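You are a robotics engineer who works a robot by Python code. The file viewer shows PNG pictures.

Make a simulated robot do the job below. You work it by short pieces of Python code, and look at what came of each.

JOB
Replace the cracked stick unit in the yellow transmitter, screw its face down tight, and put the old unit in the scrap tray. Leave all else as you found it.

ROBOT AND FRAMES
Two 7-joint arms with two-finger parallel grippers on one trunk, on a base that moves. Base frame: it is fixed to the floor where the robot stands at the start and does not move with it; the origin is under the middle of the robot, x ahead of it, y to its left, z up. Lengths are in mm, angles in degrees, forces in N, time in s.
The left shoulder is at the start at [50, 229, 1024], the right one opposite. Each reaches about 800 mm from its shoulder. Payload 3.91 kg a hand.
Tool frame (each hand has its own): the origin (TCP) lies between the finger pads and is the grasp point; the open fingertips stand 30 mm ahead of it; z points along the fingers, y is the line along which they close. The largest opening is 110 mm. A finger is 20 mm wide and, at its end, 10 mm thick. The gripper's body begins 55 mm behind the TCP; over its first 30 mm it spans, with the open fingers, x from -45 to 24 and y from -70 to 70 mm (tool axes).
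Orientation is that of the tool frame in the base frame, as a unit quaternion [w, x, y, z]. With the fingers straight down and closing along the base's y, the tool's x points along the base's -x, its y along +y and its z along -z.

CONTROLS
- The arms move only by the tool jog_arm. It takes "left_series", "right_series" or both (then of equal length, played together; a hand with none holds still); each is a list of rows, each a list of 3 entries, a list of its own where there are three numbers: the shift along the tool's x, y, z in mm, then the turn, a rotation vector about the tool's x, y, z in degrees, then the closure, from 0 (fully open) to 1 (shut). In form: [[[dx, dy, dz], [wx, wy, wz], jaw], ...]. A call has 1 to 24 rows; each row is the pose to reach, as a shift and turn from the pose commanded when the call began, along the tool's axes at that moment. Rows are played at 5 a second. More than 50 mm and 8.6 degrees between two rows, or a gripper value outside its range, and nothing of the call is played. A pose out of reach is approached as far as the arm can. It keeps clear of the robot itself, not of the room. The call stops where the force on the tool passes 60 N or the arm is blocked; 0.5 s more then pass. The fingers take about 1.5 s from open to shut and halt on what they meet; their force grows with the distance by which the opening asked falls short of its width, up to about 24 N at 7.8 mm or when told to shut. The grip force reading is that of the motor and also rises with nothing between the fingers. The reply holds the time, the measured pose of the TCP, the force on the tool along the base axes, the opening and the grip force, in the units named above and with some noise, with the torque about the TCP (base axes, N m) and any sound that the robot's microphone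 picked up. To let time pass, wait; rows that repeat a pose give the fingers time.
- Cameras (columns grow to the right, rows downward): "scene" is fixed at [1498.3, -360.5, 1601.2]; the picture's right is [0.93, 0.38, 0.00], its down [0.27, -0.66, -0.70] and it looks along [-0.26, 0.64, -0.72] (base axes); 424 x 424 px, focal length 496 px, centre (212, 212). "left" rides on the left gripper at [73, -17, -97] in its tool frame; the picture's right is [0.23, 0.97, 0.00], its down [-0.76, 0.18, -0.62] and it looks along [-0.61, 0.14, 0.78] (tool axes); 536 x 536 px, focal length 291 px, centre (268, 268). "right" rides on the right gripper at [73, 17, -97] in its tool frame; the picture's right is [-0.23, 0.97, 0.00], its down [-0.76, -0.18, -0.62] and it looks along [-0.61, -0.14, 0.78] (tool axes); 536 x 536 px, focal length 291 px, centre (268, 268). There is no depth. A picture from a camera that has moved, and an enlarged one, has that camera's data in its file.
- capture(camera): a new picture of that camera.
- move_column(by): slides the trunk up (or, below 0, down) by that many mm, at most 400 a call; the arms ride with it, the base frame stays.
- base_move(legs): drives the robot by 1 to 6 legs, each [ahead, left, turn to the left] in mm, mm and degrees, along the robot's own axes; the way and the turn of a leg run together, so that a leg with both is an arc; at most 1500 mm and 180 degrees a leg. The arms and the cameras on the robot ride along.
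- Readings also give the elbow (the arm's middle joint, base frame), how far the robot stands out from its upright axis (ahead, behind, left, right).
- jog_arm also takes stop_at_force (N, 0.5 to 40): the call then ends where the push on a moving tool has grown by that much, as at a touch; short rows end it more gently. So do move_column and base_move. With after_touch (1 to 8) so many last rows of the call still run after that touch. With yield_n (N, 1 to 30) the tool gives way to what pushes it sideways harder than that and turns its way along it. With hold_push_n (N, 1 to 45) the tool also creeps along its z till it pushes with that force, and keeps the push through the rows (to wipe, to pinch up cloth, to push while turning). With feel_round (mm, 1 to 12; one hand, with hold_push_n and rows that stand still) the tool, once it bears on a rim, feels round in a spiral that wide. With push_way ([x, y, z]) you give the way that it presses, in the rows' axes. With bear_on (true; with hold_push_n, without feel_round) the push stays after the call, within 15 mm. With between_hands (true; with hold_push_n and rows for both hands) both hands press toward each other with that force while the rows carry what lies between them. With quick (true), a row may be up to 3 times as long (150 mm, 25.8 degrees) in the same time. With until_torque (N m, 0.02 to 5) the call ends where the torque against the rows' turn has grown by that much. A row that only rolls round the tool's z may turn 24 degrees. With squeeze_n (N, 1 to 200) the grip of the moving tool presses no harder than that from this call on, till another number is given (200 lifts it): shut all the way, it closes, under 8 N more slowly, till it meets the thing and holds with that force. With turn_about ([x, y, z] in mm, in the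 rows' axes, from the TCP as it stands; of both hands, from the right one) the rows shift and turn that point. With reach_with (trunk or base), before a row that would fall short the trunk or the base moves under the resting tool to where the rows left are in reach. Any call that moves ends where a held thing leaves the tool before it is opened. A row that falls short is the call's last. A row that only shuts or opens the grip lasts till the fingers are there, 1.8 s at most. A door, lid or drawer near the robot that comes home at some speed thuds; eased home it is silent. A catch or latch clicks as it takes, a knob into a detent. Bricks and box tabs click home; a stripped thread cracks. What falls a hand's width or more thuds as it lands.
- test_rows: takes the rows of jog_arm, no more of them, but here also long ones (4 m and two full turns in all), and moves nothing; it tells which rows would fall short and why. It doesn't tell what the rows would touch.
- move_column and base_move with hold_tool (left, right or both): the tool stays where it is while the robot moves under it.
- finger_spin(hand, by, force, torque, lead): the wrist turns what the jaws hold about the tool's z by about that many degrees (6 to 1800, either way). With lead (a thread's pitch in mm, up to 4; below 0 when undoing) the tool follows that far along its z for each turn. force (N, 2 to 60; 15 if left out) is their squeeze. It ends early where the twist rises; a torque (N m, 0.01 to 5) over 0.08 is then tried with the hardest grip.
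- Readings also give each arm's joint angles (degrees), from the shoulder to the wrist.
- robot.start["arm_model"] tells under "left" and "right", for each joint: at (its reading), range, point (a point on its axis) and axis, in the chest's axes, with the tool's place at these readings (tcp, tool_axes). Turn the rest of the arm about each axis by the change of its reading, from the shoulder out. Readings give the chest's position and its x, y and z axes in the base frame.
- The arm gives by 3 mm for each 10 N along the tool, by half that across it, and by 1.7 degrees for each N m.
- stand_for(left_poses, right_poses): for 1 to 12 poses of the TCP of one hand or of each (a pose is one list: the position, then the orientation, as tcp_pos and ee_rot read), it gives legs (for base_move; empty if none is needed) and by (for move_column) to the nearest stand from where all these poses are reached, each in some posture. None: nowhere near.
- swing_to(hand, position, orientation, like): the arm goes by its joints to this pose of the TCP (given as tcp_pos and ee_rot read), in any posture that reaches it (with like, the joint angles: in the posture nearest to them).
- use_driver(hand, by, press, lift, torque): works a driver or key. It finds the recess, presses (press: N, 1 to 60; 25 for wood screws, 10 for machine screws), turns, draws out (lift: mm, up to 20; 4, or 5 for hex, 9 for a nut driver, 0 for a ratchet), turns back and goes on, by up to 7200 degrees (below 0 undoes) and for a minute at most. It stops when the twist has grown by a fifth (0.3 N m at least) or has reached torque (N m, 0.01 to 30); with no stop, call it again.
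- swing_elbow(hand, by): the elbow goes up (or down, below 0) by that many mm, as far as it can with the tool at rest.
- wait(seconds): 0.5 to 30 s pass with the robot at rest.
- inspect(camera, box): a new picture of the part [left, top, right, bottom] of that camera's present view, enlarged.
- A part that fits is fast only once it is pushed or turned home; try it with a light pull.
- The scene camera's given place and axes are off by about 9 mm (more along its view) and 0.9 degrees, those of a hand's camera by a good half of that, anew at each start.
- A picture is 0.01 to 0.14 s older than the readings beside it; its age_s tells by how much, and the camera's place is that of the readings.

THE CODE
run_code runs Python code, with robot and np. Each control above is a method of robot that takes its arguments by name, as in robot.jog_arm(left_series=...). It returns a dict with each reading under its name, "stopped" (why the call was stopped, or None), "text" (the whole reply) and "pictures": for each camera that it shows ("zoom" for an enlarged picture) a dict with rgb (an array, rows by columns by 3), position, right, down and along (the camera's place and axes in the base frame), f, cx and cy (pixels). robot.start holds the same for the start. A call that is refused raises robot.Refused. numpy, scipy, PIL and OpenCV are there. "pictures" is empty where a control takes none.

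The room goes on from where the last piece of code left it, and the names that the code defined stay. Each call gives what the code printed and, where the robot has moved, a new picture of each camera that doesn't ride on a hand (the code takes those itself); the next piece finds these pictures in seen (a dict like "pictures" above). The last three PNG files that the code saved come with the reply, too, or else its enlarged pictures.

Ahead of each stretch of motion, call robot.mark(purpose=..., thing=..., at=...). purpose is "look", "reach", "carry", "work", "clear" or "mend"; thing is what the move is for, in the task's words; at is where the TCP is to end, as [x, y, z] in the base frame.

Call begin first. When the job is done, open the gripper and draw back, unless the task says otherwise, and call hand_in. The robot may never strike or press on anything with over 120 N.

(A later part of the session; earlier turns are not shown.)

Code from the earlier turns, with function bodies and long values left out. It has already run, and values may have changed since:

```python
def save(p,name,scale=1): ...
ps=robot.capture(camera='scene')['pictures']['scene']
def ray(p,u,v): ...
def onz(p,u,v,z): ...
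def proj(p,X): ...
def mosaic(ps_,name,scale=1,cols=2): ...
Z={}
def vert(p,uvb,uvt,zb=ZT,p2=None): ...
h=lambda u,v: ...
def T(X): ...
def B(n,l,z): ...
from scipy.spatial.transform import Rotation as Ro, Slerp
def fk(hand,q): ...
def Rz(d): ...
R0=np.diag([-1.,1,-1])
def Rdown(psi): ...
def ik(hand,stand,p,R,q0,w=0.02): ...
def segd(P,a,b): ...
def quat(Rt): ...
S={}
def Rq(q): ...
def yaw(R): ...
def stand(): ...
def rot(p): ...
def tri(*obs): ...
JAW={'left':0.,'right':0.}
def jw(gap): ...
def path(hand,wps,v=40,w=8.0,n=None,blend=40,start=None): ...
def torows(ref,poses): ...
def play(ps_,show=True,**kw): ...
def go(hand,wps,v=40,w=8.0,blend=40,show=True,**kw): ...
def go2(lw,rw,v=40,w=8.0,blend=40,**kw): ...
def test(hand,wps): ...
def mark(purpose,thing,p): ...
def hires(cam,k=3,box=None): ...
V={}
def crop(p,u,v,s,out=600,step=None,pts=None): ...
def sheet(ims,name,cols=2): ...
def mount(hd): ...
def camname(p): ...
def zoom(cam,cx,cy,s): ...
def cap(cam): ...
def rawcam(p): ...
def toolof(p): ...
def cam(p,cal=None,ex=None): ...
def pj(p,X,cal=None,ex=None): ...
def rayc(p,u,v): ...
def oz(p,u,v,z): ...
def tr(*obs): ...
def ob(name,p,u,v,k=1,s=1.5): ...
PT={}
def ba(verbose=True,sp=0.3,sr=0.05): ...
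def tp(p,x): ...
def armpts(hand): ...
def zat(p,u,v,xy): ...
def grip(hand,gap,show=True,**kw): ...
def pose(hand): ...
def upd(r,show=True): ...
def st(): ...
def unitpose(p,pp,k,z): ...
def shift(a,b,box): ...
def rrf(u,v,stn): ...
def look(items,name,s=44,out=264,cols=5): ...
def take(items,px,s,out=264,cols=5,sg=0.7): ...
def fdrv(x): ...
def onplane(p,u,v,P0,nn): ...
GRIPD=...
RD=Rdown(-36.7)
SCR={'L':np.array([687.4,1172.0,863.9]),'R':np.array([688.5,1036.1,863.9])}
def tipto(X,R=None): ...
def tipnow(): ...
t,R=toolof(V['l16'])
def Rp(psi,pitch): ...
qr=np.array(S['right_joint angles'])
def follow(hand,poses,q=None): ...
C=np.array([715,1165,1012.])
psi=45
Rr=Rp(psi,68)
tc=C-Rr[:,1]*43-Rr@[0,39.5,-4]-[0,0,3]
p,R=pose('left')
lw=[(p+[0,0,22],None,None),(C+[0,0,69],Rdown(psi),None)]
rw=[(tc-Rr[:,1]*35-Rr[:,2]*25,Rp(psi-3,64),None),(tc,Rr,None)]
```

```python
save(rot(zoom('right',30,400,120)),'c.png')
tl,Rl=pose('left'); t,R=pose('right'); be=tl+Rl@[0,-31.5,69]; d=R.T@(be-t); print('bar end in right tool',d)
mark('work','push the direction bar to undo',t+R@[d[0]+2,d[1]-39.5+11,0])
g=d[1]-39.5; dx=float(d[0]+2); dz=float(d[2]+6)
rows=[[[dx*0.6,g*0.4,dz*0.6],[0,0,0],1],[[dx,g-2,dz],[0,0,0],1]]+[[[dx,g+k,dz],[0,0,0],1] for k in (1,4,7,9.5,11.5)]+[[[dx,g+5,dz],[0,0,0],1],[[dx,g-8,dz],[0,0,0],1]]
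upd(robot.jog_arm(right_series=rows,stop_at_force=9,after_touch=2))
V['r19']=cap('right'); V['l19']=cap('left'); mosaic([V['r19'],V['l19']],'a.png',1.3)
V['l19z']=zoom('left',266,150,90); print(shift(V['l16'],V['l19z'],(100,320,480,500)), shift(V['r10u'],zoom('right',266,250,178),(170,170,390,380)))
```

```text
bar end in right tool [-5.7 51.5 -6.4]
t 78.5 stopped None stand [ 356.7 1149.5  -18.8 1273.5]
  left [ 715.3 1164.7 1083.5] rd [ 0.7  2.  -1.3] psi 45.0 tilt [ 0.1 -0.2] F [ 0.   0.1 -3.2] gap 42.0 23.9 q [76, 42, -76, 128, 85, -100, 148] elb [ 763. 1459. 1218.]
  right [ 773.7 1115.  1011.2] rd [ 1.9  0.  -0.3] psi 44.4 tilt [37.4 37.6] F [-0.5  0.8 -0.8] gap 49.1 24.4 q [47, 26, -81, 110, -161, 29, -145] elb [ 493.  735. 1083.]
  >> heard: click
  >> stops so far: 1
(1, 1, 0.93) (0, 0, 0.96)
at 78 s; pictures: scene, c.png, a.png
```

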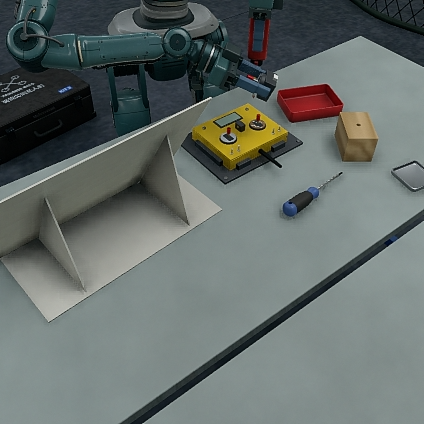

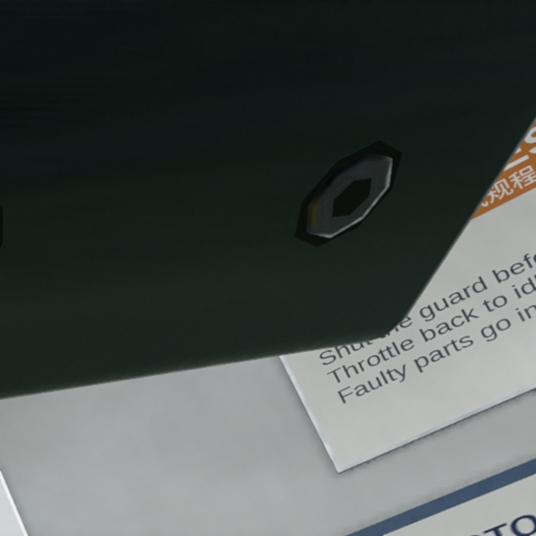

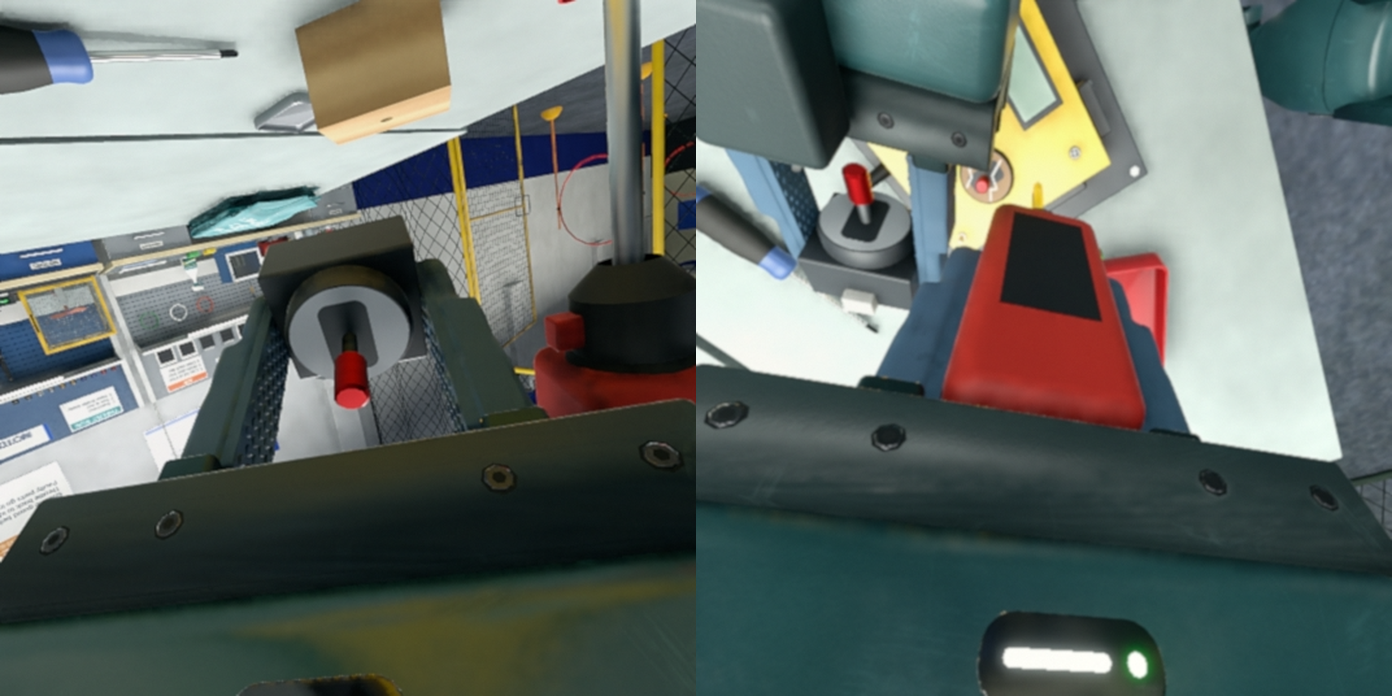

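```python
RA=Rdown(-15)
mark('work','undo the left screw',tipto(SCR['L'],RA))
t,R=pose('right'); p,Rl=pose('left'); PARK=np.array([630,880,915.])
rw=[(t-R[:,1]*22-R[:,2]*60,Rp(40,60),None),((670,930,985),Rp(12,12),None),(PARK,Rdown(0),None)]
rp=path('right',rw,v=32)
lp=path('left',[(tipto(SCR['L']+[0,0,25],RA),RA,None),(tipto(SCR['L']+[0,0,6],RA),None,None)],v=14,blend=15)
k=max(len(rp),len(lp)+3); rp=path('right',rw,v=32,n=k); lp=[(p,Rl,1.)]*(k-len(lp))+lp
play({'left':lp,'right':rp}); print(tipnow()-SCR['L'])
V['l20']=zoom('left',266,150,90); V['s20']=zoom('scene',250,95,70)
save(V['l20'],'a.png',1.5); save(V['s20'],'b.png',1.5)
```

```text
t 81.5 stopped None stand [ 355.  1150.3  -18.8 1273.1]
  left [ 686.8 1173.4 1043.6] rd [-0.2  0.1 -2.5] psi -15.1 tilt [0.1 0.1] F [-0.5 -0.4 -2.2] gap 42.0 24.1 q [73, 43, -82, 133, 78, -96, 92] elb [ 757. 1463. 1206.]
  right [630.2 878.9 912.5] rd [ 1.2 -1.2 -0.8] psi -0.1 tilt [0.3 0.1] F [ 0.5 -0.5 -1. ] gap 49.1 23.1 q [54, 47, -83, 118, -121, 84, -128] elb [ 435.  651. 1148.]
  >> stops so far: 1
[0.1 1.9 7.7]
at 81 s; pictures: scene, a.png, b.png
```

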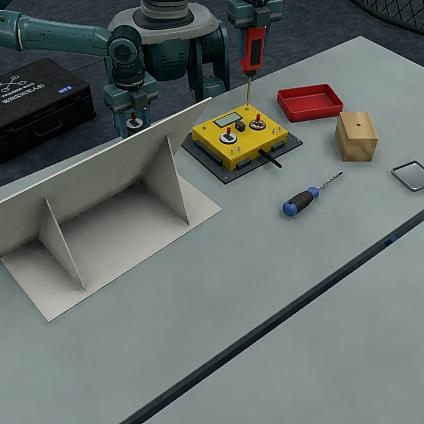

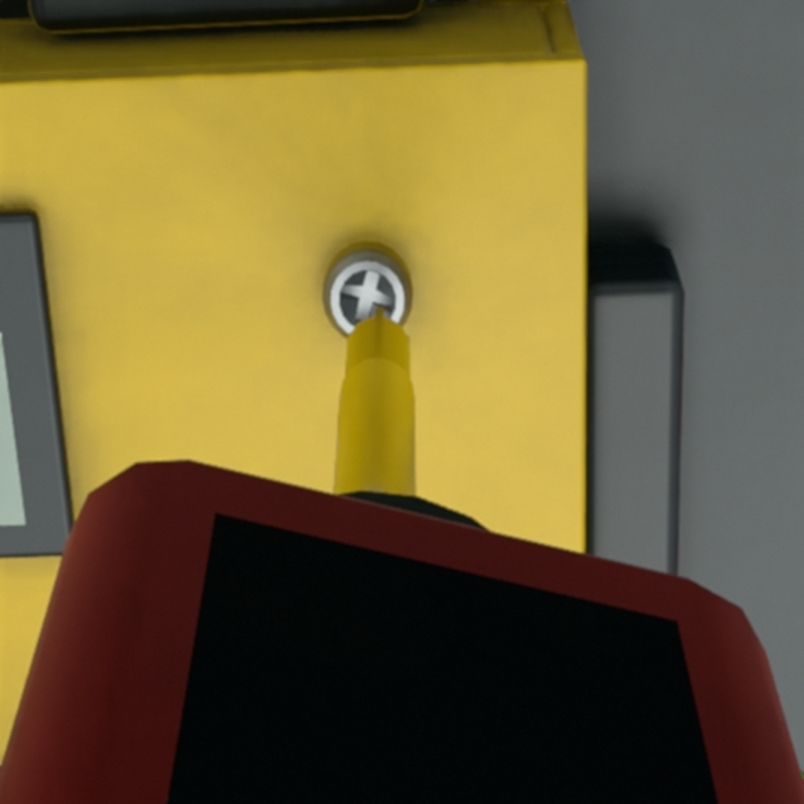

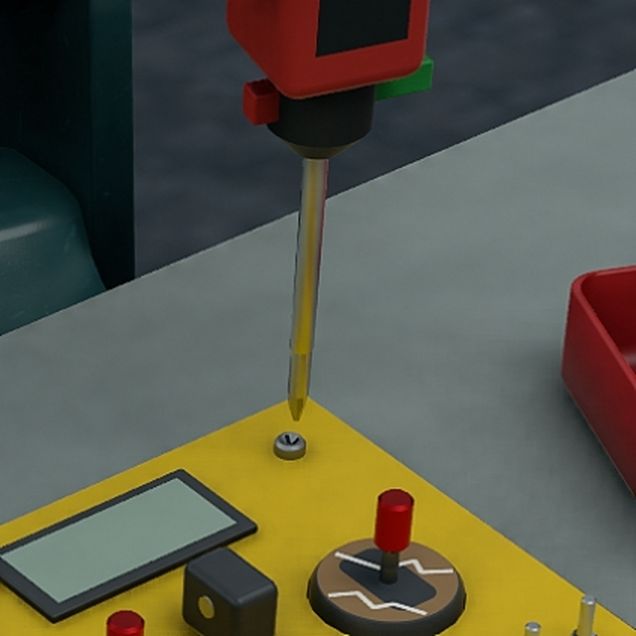

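```python
SHOW=['left']
def nudge(hand,d,n=2,show=False,**kw):
    R=pose(hand)[1]; dt=R.T@np.array(d,float)
    rows=[[[float(x) for x in dt*(i+1)/n],[0,0,0],JAW[hand]] for i in range(n)]
    return upd(robot.jog_arm(**{hand+'_series':rows},**kw),show)
sc=oz(V['l20'],368/1.5,298/1.5,863.9); print(sc,zat(V['s20'],297/1.5,421/1.5,tipnow()),tipnow())
nudge('left',sc+[0,0,4.5]-tipnow()); print(tipnow()-sc)
r=upd(robot.use_driver(hand='left',by=-3600,press=12,lift=4)); print(tipnow()-sc)
V['s21']=zoom('scene',250,95,70); save(V['s21'],'a.png',2)
V['l21']=zoom('left',266,150,90); save(V['l21'],'b.png',1.5)
```

```text
[ 687.2 1172.6  863.9] [ 687.5 1173.9  869.3] [ 687.5 1173.9  871.6]
[ 0.1 -1.3  3.6]
t 109.4 stopped it comes no further out stand [ 355.  1150.3  -18.8 1273.1]
  left [ 687.1 1171.9 1037.2] rd [ 0.  -0.  -0.2] psi -16.1 tilt [0.2 0.2] F [-0.7 -0.2 -3.3] gap 42.0 24.3 q [72, 43, -82, 133, 77, -96, 91] elb [ 757. 1461. 1202.]
  >> stops so far: 1
  >> turned: 0.0
[0.7 0.1 1.3]
at 109 s; pictures: scene, a.png, b.png
```

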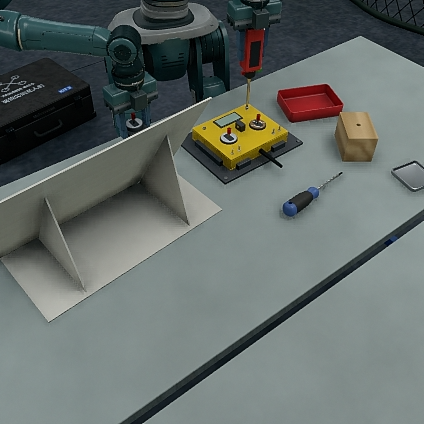

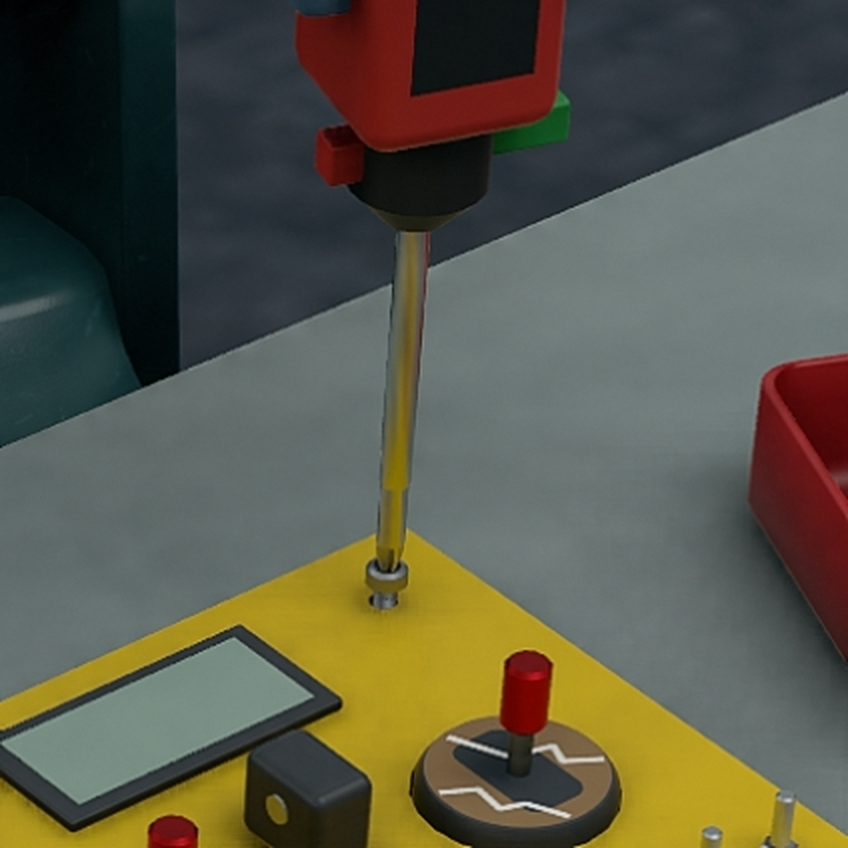

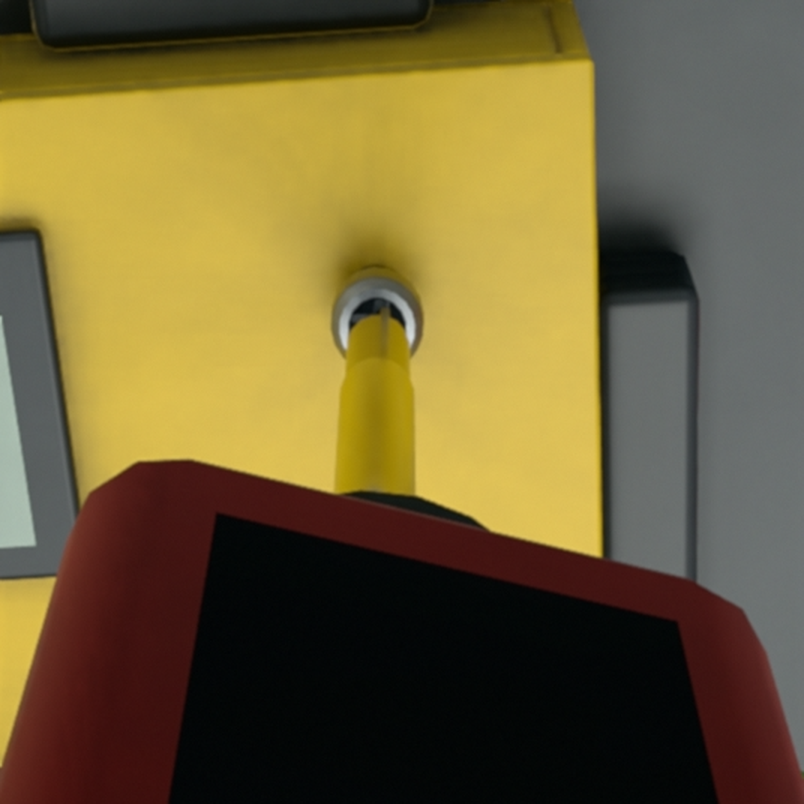

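```python
mark('clear','left screw',pose('left')[0]+[0,0,15])
nudge('left',[-0.3,-0.2,2.5],3,True); print(tipnow()-sc)
V['s22']=zoom('scene',250,95,70)
sheet([crop(V[k],194,285,60,420) for k in ('s17','s21','s22')],'a.png',3)
```

```text
t 110.2 stopped None stand [ 355.  1150.3  -18.8 1273.1]
  left [ 687.3 1172.1 1038.9] rd [-0.9  0.7 -0.2] psi -16.1 tilt [0.2 0.1] F [ 0.4 -0.2 -3.1] gap 42.0 24.5 q [72, 43, -82, 133, 78, -96, 92] elb [ 758. 1464. 1204.]
  >> stops so far: 1
[0.9 0.1 3. ]
at 110 s; pictures: scene, a.png
```

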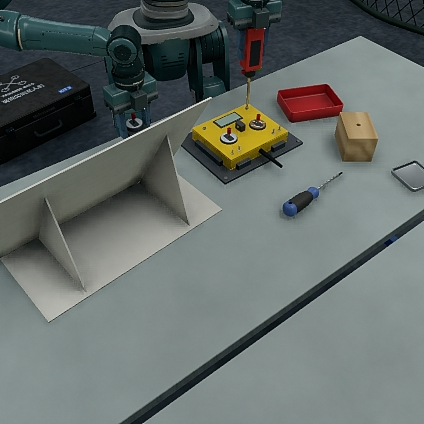

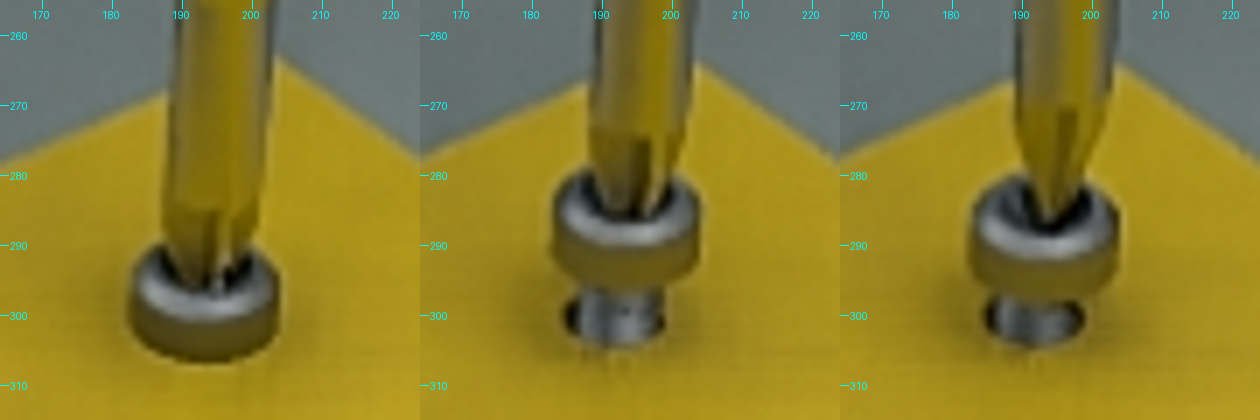

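```python
SCR['R']=np.array([688.4,1036.3,863.9])
mark('work','undo the right screw',tipto(SCR['R']))
p,R=pose('left')
go('left',[(p+[0,0,24],None,None),(tipto(SCR['R']+[0,0,25]),RD,None),(tipto(SCR['R']+[0,0,7]),RD,None)],v=22,blend=10); print(tipnow()-SCR['R'])
V['l23']=zoom('left',266,150,90); V['s23']=zoom('scene',225,105,70)
save(V['l23'],'a.png',1.5); save(V['s23'],'b.png',2)
```

```text
t 112.6 stopped None stand [ 355.1 1150.4  -18.8 1273.1]
  left [ 687.8 1034.7 1044. ] rd [-0.7  0.7 -1.4] psi -36.5 tilt [-0.3 -0.1] F [ 0.3 -0.1 -3.7] gap 42.0 24.0 q [76, 16, -84, 110, 78, -97, 75] elb [ 777. 1319. 1201.]
  >> stops so far: 1
[-1.3 -1.7  8.1]
at 113 s; pictures: scene, a.png, b.png
```

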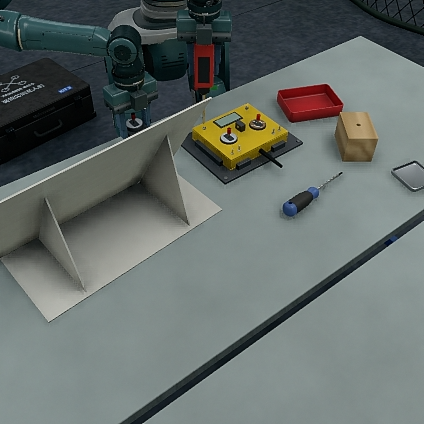

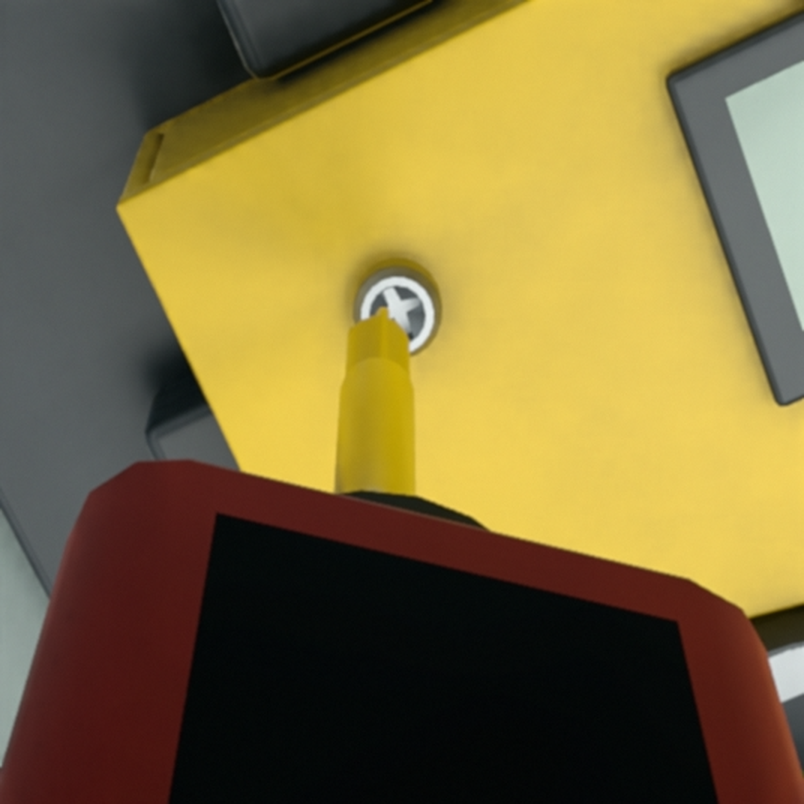

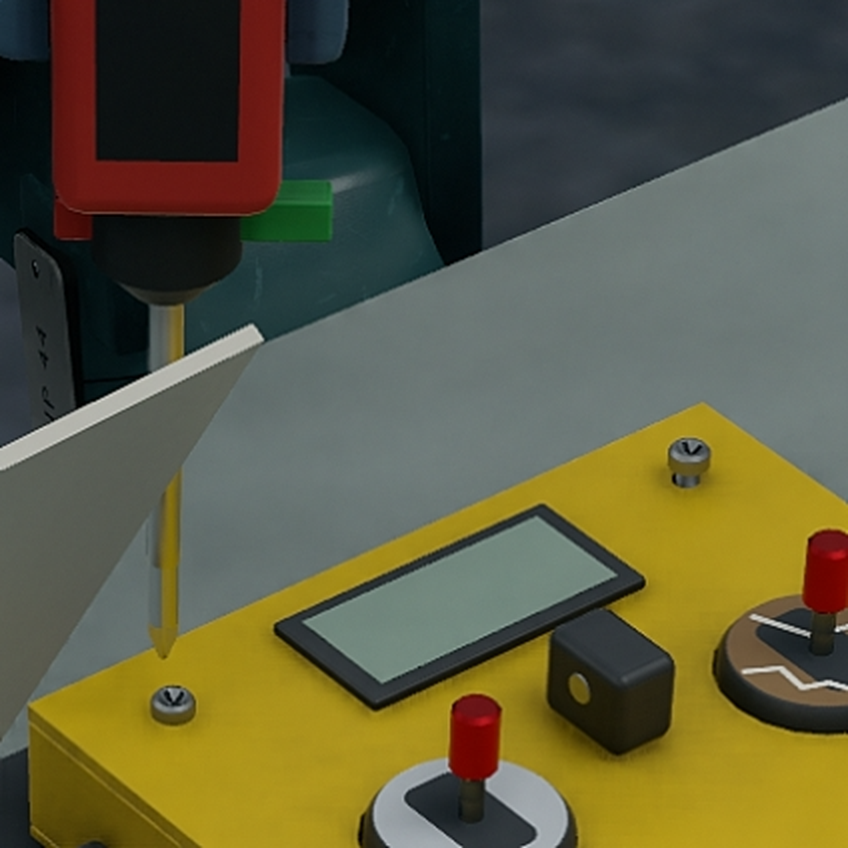

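```python
sc=oz(V['l23'],398/1.5,315/1.5,863.9); print(sc,tipnow())
nudge('left',sc+[0,0,5]-tipnow()); print(tipnow()-sc)
r=upd(robot.use_driver(hand='left',by=-3600,press=12,lift=4)); print(tipnow()-sc)
V['s24']=zoom('scene',225,105,70); save(V['s24'],'a.png',2)
```

```text
[ 689.2 1035.6  863.9] [ 687.1 1034.6  872. ]
[1.  1.2 4.5]
t 192.7 stopped it comes no further out stand [ 355.  1150.3  -18.8 1273.1]
  left [ 689.6 1037.3 1037.7] rd [-1.4 -1.1 -1.5] psi -36.5 tilt [-0.4 -0.3] F [ 0.2  0.6 -2.9] gap 42.0 23.9 q [74, 17, -83, 110, 77, -97, 74] elb [ 776. 1327. 1192.]
  >> stops so far: 1
  >> turned: 0.0
[-0.5  0.8  1.8]
at 193 s; pictures: scene, a.png
```

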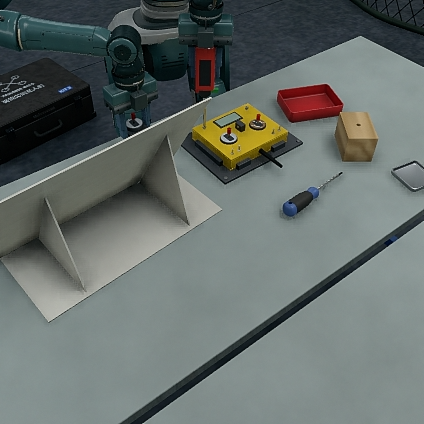

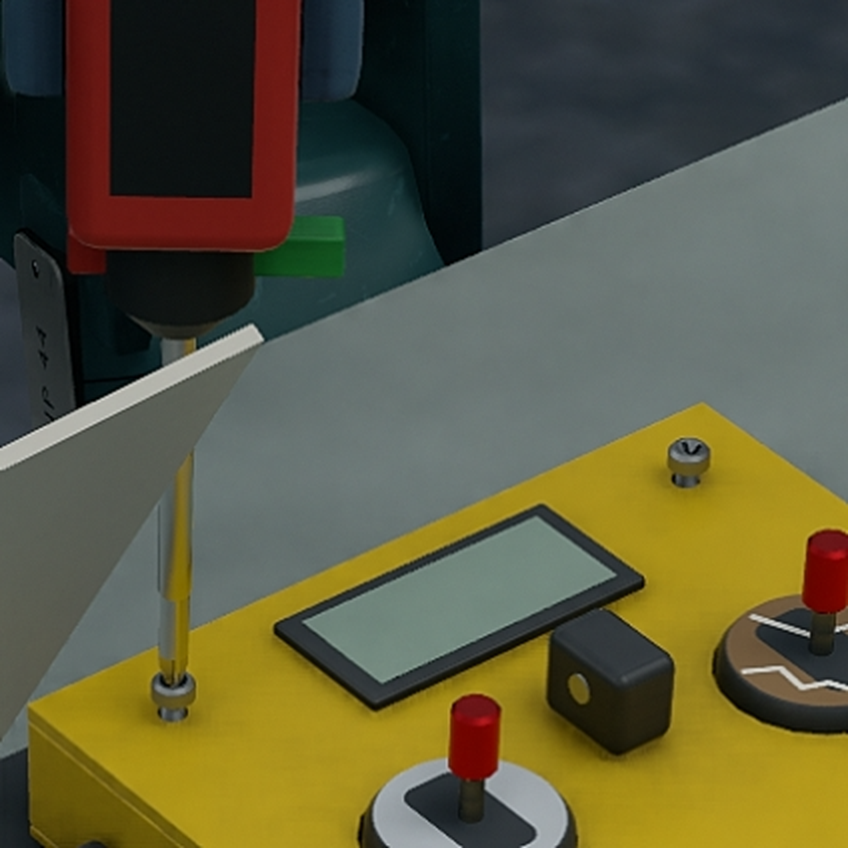

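```python
HOLE=PT['hole'].copy()
mark('carry','electric driver back to its block',GRIPD[0])
p,R=pose('left')
go('left',[(p+[0,0,52],None,None),(tipto(HOLE+[0,0,32]),RD,None),(tipto(HOLE+[0,0,9]),RD,None)],v=30,blend=22); print(tipnow()-HOLE)
V['l25']=zoom('left',266,150,90); V['s25']=zoom('scene',358,115,70)
save(V['l25'],'a.png',1.5); save(V['s25'],'b.png',1.5)
V['s25t']=zoom('scene',228,125,70); save(V['s25t'],'c.png',2)
```

```text
t 196.5 stopped None stand [ 355.2 1150.4  -18.8 1272.8]
  left [ 927.  1319.8 1069.5] rd [-1.7  0.2  0. ] psi -36.6 tilt [-0.1  0.1] F [-0.6  0.5 -3.3] gap 42.0 23.8 q [79, 60, -78, 92, 85, -93, 14] elb [ 721. 1540. 1246.]
  >> stops so far: 1
[3.3 0.  9.1]
at 196 s; pictures: scene, a.png, b.png, c.png
```

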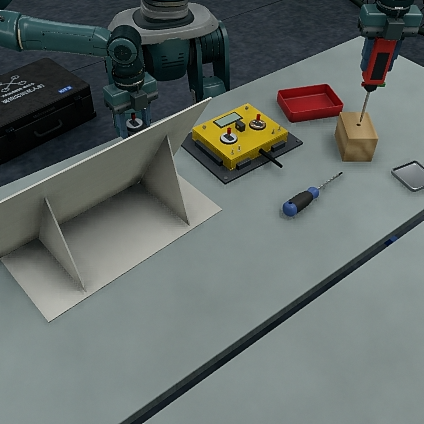

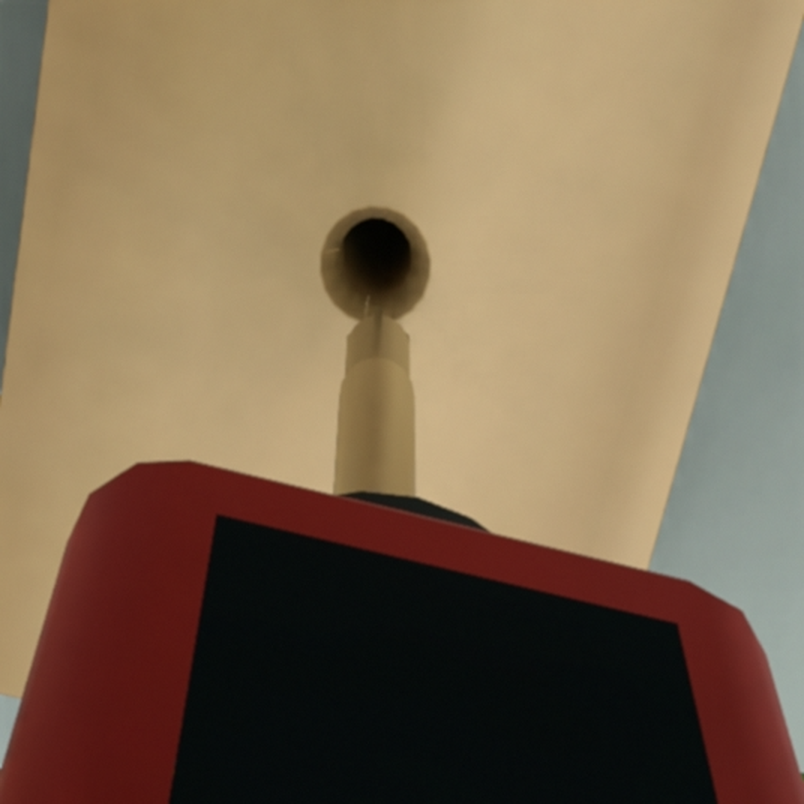

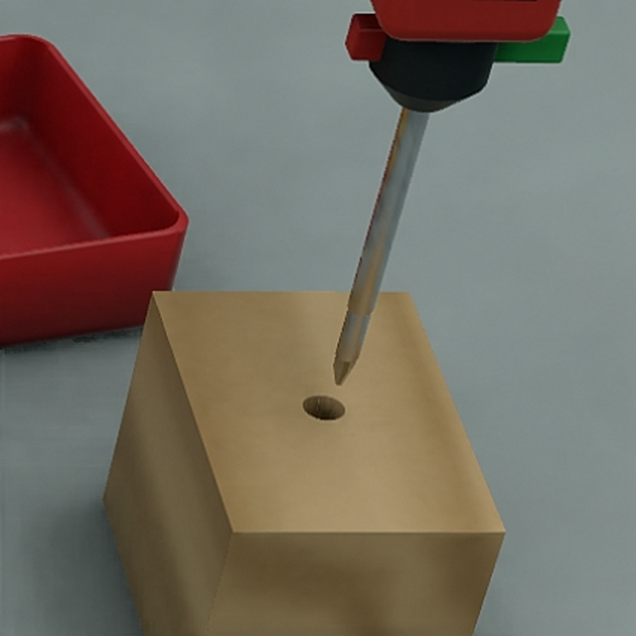

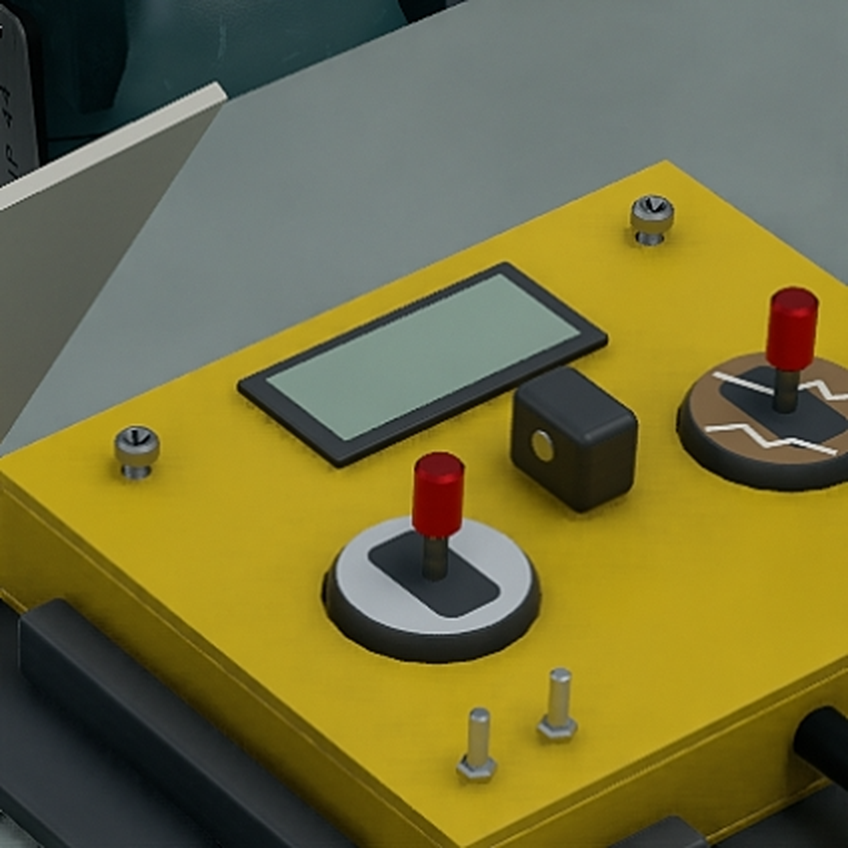

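```python
import inspect as _ins
hc=oz(V['l25'],375.5/1.5,265/1.5,888.4); print(hc,tipnow())
d=hc-tipnow(); nudge('left',[d[0]*0.8,d[1]*0.8,-8],2); print(tipnow()-hc)
d=hc-tipnow(); p,R=pose('left')
go('left',[(p+[d[0],d[1],-8],None,None),(np.r_[p[:2]+d[:2],994.5],None,None)],v=8,blend=2,stop_at_force=4)
print(tipnow()-hc)
```

```text
[ 923.9 1320.9  888.4] [ 926.9 1320.2  897.5]
[-0.5 -0.7  0.6]
t 200.6 stopped None stand [ 354.9 1150.4  -18.8 1272.9]
  left [ 924.2 1321.8  996.2] rd [-0.9 -0.4 -1.6] psi -36.7 tilt [-0.1 -0.2] F [-0.5 -0.3 -0.9] gap 42.0 24.6 q [71, 59, -80, 91, 80, -84, 14] elb [ 717. 1537. 1223.]
  >> stops so far: 1
[  0.2   0.4 -64.2]
at 201 s; pictures: scene
```

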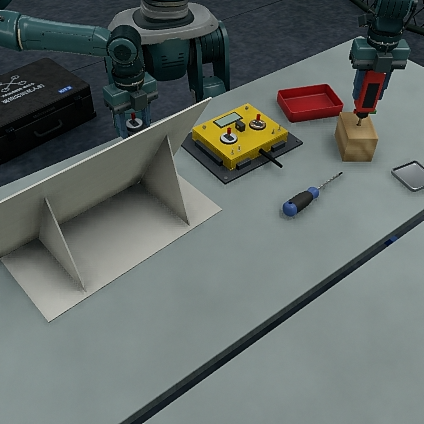

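```python
lug,e=tr((V['s25t'],575/2,405/2),(V['r13'],1047/.55,72/.55),(V['l13'],83/.55,312/.55)); print('lug',lug,e)
print('face corners',tr((Z['txL'],*h(617,666)),(V['r13'],840/.55,277/.55),(V['r12'],337/.6,343/.6),(V['l13'],48/.55,415/.55)),tr((Z['txR'],*h(256,100)),(V['l13'],168/.55,167/.55),(V['l20'],586/1.5,60/1.5)))
DRV2=pose('left')
mark('clear','electric driver',(924,1321,1105))
grip('left',54,False)
mark('reach','face of the transmitter, by its lug',(lug[0],lug[1],892))
p,R=pose('left'); RF=Rdown(0.45)
go('left',[(p+[0,0,112],None,58),((835,1225,1085),Rdown(-22),45),((lug[0],lug[1],965),RF,24),((lug[0],lug[1],930),None,None)],v=30,blend=22)
V['l26']=hires('left',3,(0,0,534)); save(V['l26'],'a.png',0.7)
```

```text
lug [ 741.9 1103.4  878.9] [1.  1.3 0.8]
face corners (array([ 818. , 1014.7,  860. ]), array([0.6, 1.1, 0.6, 0.8])) (array([ 666.9, 1194.2,  859.4]), array([0.6, 0.2, 0.6]))
t 205.1 stopped None stand [ 356.3 1149.5  -18.8 1273.1]
  left [ 741.5 1102.2  926.7] rd [-0.9 -0.6  0.3] psi 0.5 tilt [0.4 0.2] F [-0.   0.7 -0.4] gap 25.7 0.0 q [64, 30, -88, 107, 64, -86, 97] elb [ 756. 1400. 1148.]
  >> stops so far: 1
at 205 s; pictures: scene, a.png
```

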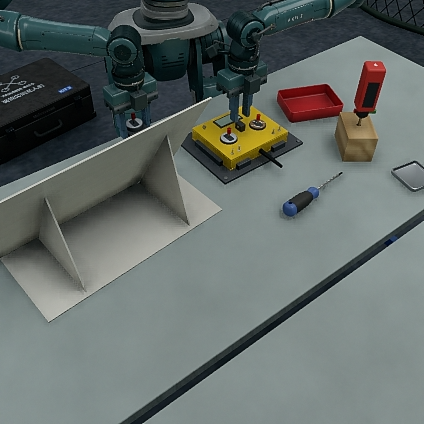

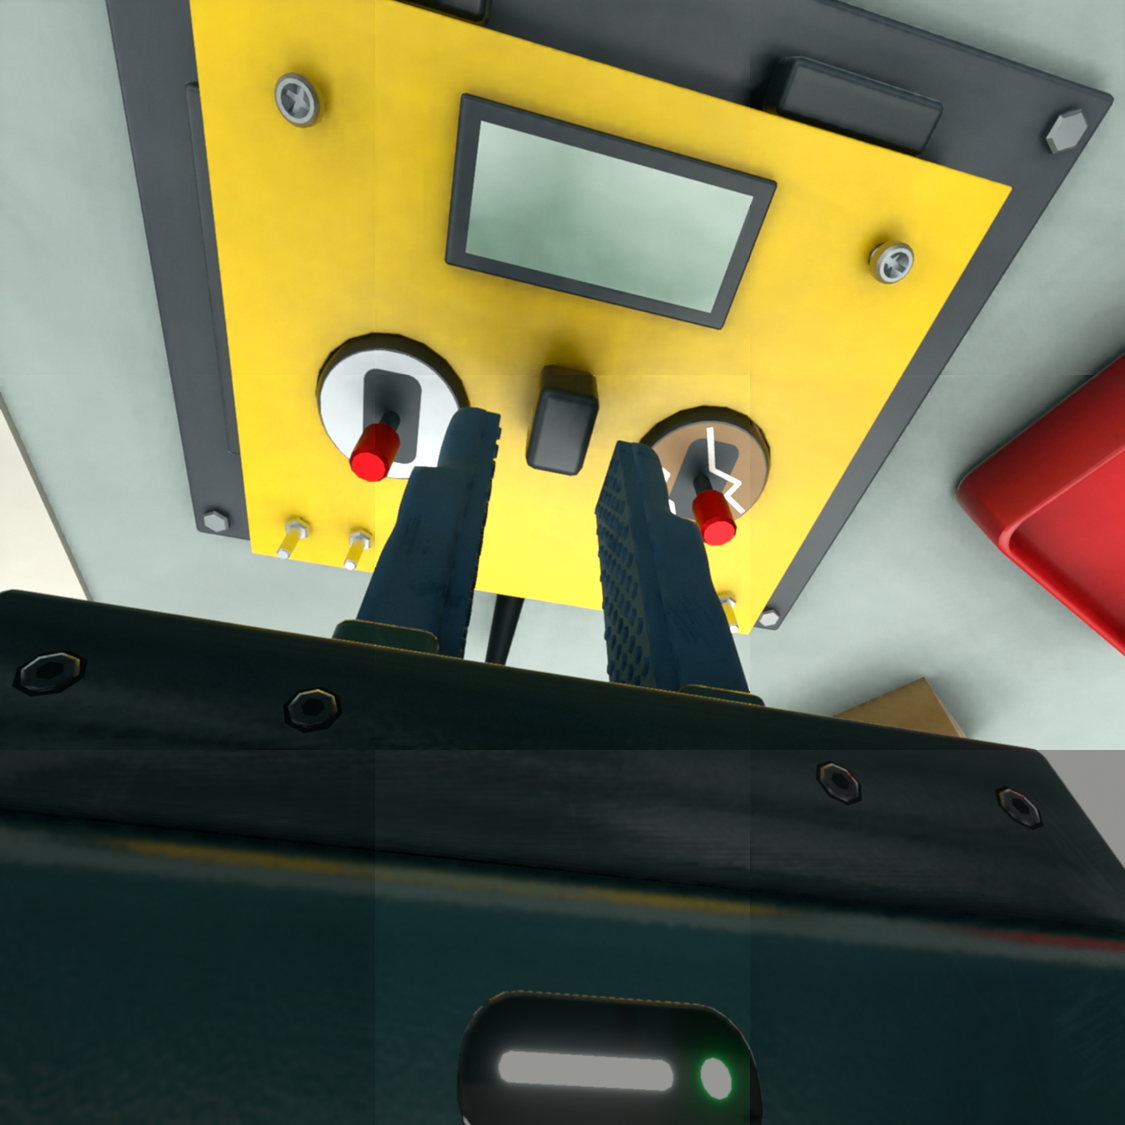

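```python
for k,uv in [('boltNL',(1068,131)),('boltFR',(215,522)),('boltFL',(769,619)),('redR',(369,467)),('redL',(718,531))]:
    print(k,oz(V['l26'],uv[0]/.7,uv[1]/.7,PT[k][2])-PT[k]); ob(k,V['l26'],*uv,0.7,1.2)
ob('scrL',V['l16'],517,320,2,1); ob('scrL',V['l20'],368,298,1.5,1); ob('scrR',V['l23'],398,315,1.5,1); ob('hole',V['l25'],375.5,265,1.5,1)
ba(2,sp=0.7,sr=0.06)
fc=[oz(V['l26'],u/.7,v/.7,859.7) for u,v in [(1012,188),(749,634),(252,553)]]; print(fc,(fc[0]+fc[2])/2)
lg=np.array([oz(V['l26'],u/.7,v/.7,877.5) for u,v in [(538,386),(601,398),(579,477),(525,467)]]); print(lg,lg.mean(0))
```

```text
boltNL [0.2 0.2 0. ]
boltFR [-0.4  1.2  0. ]
boltFL [-0.   0.4  0. ]
redR [0.7 1.6 0. ]
redL [-0.4  0.1  0. ]
scene [0.35, 8.09, 3.99, -0.4, 0.61, -0.66, 0.0] sd [1.37, 1.17, 2.05, 0.08, 0.08, 0.07, 0.14]
left [2.11, 2.98, 1.81, 0.03, 0.4, 0.11, -0.02] sd [0.37, 0.41, 0.59, 0.1, 0.09, 0.08, 0.14]
right [-1.63, -2.77, 4.38, -0.08, 0.3, 0.84, -0.02] sd [0.31, 0.3, 0.45, 0.08, 0.08, 0.07, 0.13]
rms 0.48 views [0.83, 1.28, 0.42, 0.03, 0.03, 0.04]
  big redR left [-1.7 -2.6]
  bbase [902.  927.3 821.5] [0.5 0.5 0.6]
  boltFL [ 831.6 1220.3  829.9] [0.5 0.5 0.7]
  boltFR [833.4 990.1 830.1] [0.5 0.4 0.6]
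  boltNL [ 651.3 1218.8  829.7] [0.5 0.5 0.7]
  boltNR [653.3 988.6 829.8] [0.5 0.6 2.4]
  hole [ 924.  1320.5  888.3] [0.6 0.5 0.7]
  plus [ 923.  1319.2 1045. ] [0.6 0.5 0.6]
  redL [ 754.2 1150.6  891.4] [0.4 0.4 0.6]
  redR [ 755.1 1058.6  891.7] [0.4 0.4 0.6]
  scrL [ 686.9 1172.1  863.4] [0.5 0.4 0.7]
  scrR [ 688.1 1036.   863.6] [0.4 0.4 0.7]
  u_c1 [1061.1  590.8  845.4] [0.5 0.5 1.2]
  u_c2 [1012.8  581.3  844.2] [0.6 0.5 1.3]
  u_c3 [1004.7  625.8  844.5] [0.6 0.4 1.4]
  u_c4 [1053.   634.8  844.9] [0.5 0.4 1.3]
  u_red [1032.9  608.2  880.8] [0.5 0.4 1.1]
  v1 [1088.5  601.3  845.7] [0.5 0.5 1.1]
  v2 [1104.4  554.8  845.7] [0.5 0.5 1.1]
  v3 [1061.8  540.3  845.3] [0.5 0.5 1.2]
  v4 [1046.   586.9  845.4] [0.5 0.5 1.2]
  vred [1075.1  570.8  882.1] [0.5 0.4 1. ]
[array([ 666.4, 1193.9,  859.7]), array([ 815.7, 1196.1,  859.7]), array([ 818.5, 1016.2,  859.7])] [ 742.4 1105.   859.7]
[[ 731.3 1096.3  877.5]
 [ 730.6 1112.4  877.5]
 [ 754.1 1112.8  877.5]
 [ 754.5 1097.7  877.5]] [ 742.6 1104.8  877.5]
at 205 s; pictures: none, as the robot has not moved
```

```python
_path=path
def path(hand,wps,v=40,w=8.0,n=None,blend=40,start=None):
    out=_path(hand,wps,v,w,None if n is None else n-1,blend,start)
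    if len(out)<2 and n is None: return out
    (pa,Ra,ja),(pb,Rb,jb)=out[-2],out[-1]; u=0.78
    mid=(pa+(pb-pa)*u,Slerp([0,1],Ro.from_matrix([Ra,Rb]))(u).as_matrix(),jb)
    return out[:-1]+[mid,out[-1]]
go('left',[((742.6,1104.8,915),RF,22),((742.6,1104.8,893.5),None,None)],v=12,blend=5,stop_at_force=5)
if not S['stopped']:
    grip('left',0); GRIPF=pose('left'); V['l27']=hires('left',2,(0,0,536))
    mark('carry','face of the transmitter, off the case',(745,1565,857))
    nudge('left',[0,0,12],4,True,stop_at_force=6)
    V['s28']=zoom('scene',240,135,110); save(V['s28'],'a.png',2); save(cap('left'),'b.png',1.4)
```

```text
t 206.9 stopped None stand [ 356.1 1150.1  -18.8 1273.6]
  left [ 742.3 1105.   895.1] rd [ 0.3  2.3 -2.9] psi 0.4 tilt [ 0.1 -0. ] F [ 0.2 -0.1  0.3] gap 22.5 0.1 q [61, 30, -91, 104, 61, -81, 96] elb [ 749. 1400. 1139.]
  >> stops so far: 1
t 207.5 stopped None stand [ 356.1 1150.1  -18.8 1273.6]
  left [ 742.4 1105.1  895.1] rd [ 0.3  2.3 -2.9] psi 0.4 tilt [ 0.1 -0. ] F [1.1 0.3 0.4] gap 15.4 23.8 q [61, 30, -91, 104, 61, -81, 96] elb [ 749. 1400. 1139.]
  >> left_mean force: [0.42, -0.29, 0.14]
  >> stops so far: 1
t 208.7 stopped None stand [ 356.1 1150.1  -18.8 1273.6]
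  left [ 741.5 1105.6  906.4] rd [ 0.5  0.8 -1.6] psi 0.4 tilt [ 0.1 -0. ] F [-0.6  0.8 -0.6] gap 15.3 24.2 q [62, 30, -90, 105, 62, -83, 96] elb [ 752. 1407. 1142.]
  >> stops so far: 1
at 209 s; pictures: scene, a.png, b.png
```

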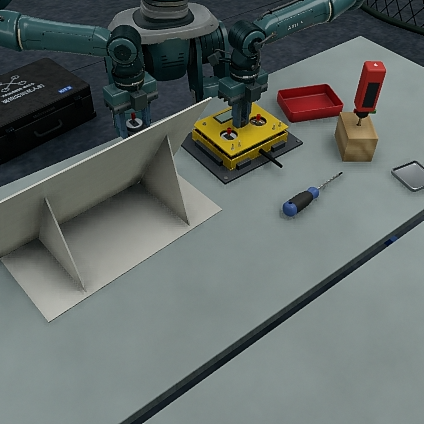

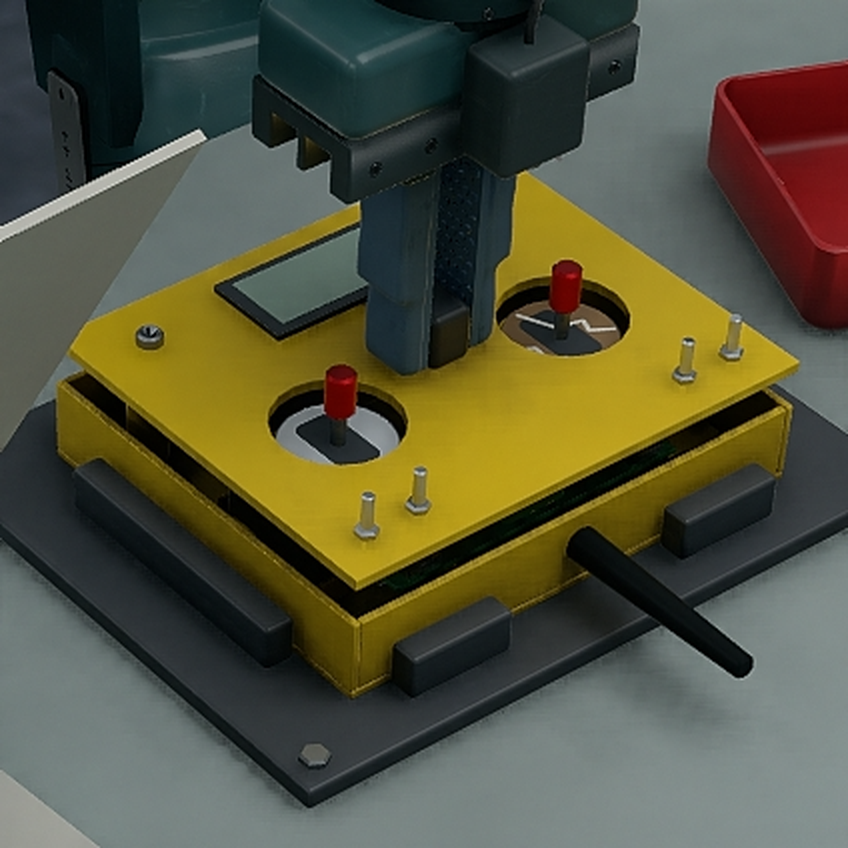

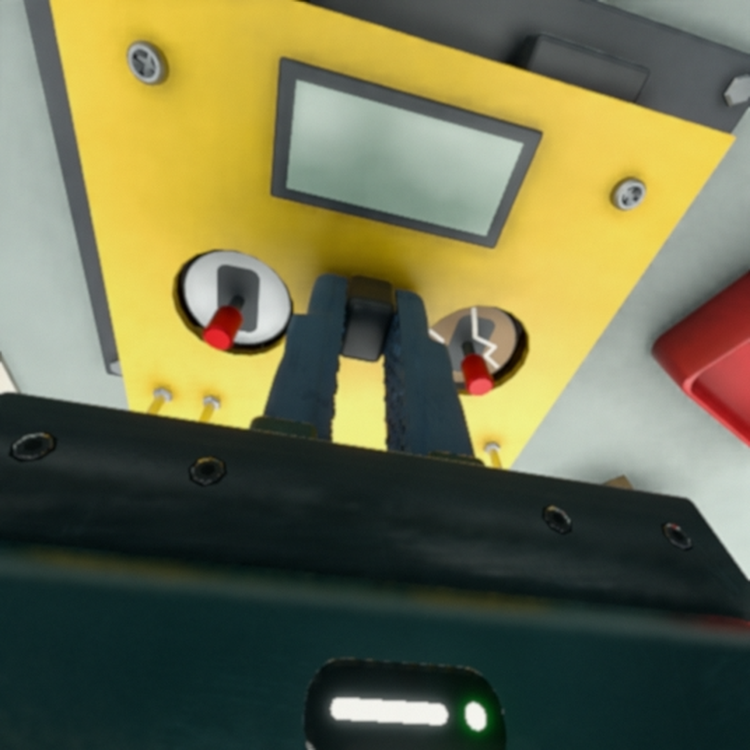

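```python
im=np.asarray(V['s0']['rgb']).astype(float).mean(2); E=[]
for u in range(1400,2150,100):
    v0=int(pj(V['s0'],[540,1000,820])[1]); col=im[150:620,u-2:u+3].mean(1); g=np.convolve(col,[1,1,1,0,-1,-1,-1],'same'); g[:5]=0;g[-5:]=0; g[424-150-4:424-150+4]=0; v=150+np.argmax(g); E.append(oz(V['s0'],u+.5,v+.5,820))
print(np.array(E)[:,:2].T)
p,R=pose('left')
for tg,ps_ in [((586,1560,858),0.45),((586,1620,858),0.45)]:
    w=[(p+[0,0,45],None,None),((tg[0]+10,tg[1],945),Rdown(ps_),None),(tg,None,None)]
    q,e,pts=follow('left',path('left',w)); print(q,e,pts[3]); test('left',w)
print([oz(V['l13'],u/.55,v/.55,852) for u,v in [(330,133),(558,208),(521,364),(321,303)]])
```

```text
[[ 546.2  545.8  545.3  544.1  544.3  543.8  543.3  542.7]
 [1236.6 1297.9 1361.5 1428.3 1496.4 1567.9 1642.5 1720.2]]
[  48.7  109.  -121.1  123.    44.8  -27.    57.5] 2.718279605640385 [ 506.8 1656.2 1321.7]
every row is in reach
[  51.3  112.7 -123.2  113.6   67.   -21.5   30.8] 0.00749557546077945 [ 488.1 1656.  1330. ]
every row is in reach
[array([ 659.2, 1302.5,  852. ]), array([ 714.3, 1442.9,  852. ]), array([ 817.2, 1400.8,  852. ]), array([ 758.4, 1260.5,  852. ])]
at 209 s; pictures: scene
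```

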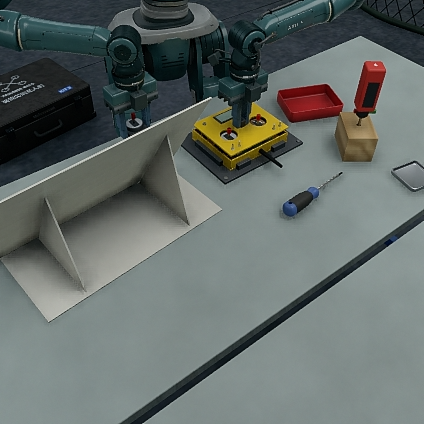

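```python
p,R=pose('left'); FZ=GRIPF[0][2]-859.7   # TCP above the face top
tg=np.array([591,1500,823+FZ+14])
w=[(p+[0,0,50],None,None),((680,1330,950),None,None),((tg[0],tg[1],925),None,None),(tg,None,None)]
q,e,pts=follow('left',path('left',w)); print(q,e,pts[3]); test('left',w)
mark('carry','face of the transmitter, set aside',tg-[0,0,14])
if e<3:
    go('left',w,v=24,blend=14)
    V['l29']=hires('left',2,(0,0,536)); save(V['l29'],'a.png',1)
    save(zoom('scene',*pj(ps,tg-[0,0,30]),100),'b.png',1.7)
```

```text
[  44.4  105.  -114.5  132.5   35.9  -36.6   72.5] 1.2381774568255357 [ 527.9 1654.7 1312.6]
every row is in reach
t 214.5 stopped None stand [ 356.3 1149.1  -18.8 1275.1]
  left [ 593.6 1501.9  873.2] rd [-0.8 -0.9 -1.9] psi 0.5 tilt [ 0.1 -0.1] F [-0.5 -0.8 -1.8] gap 15.3 24.2 q [46, 105, -115, 132, 37, -37, 71] elb [ 525. 1653. 1308.]
  >> stops so far: 1
at 215 s; pictures: scene, a.png, b.png
```

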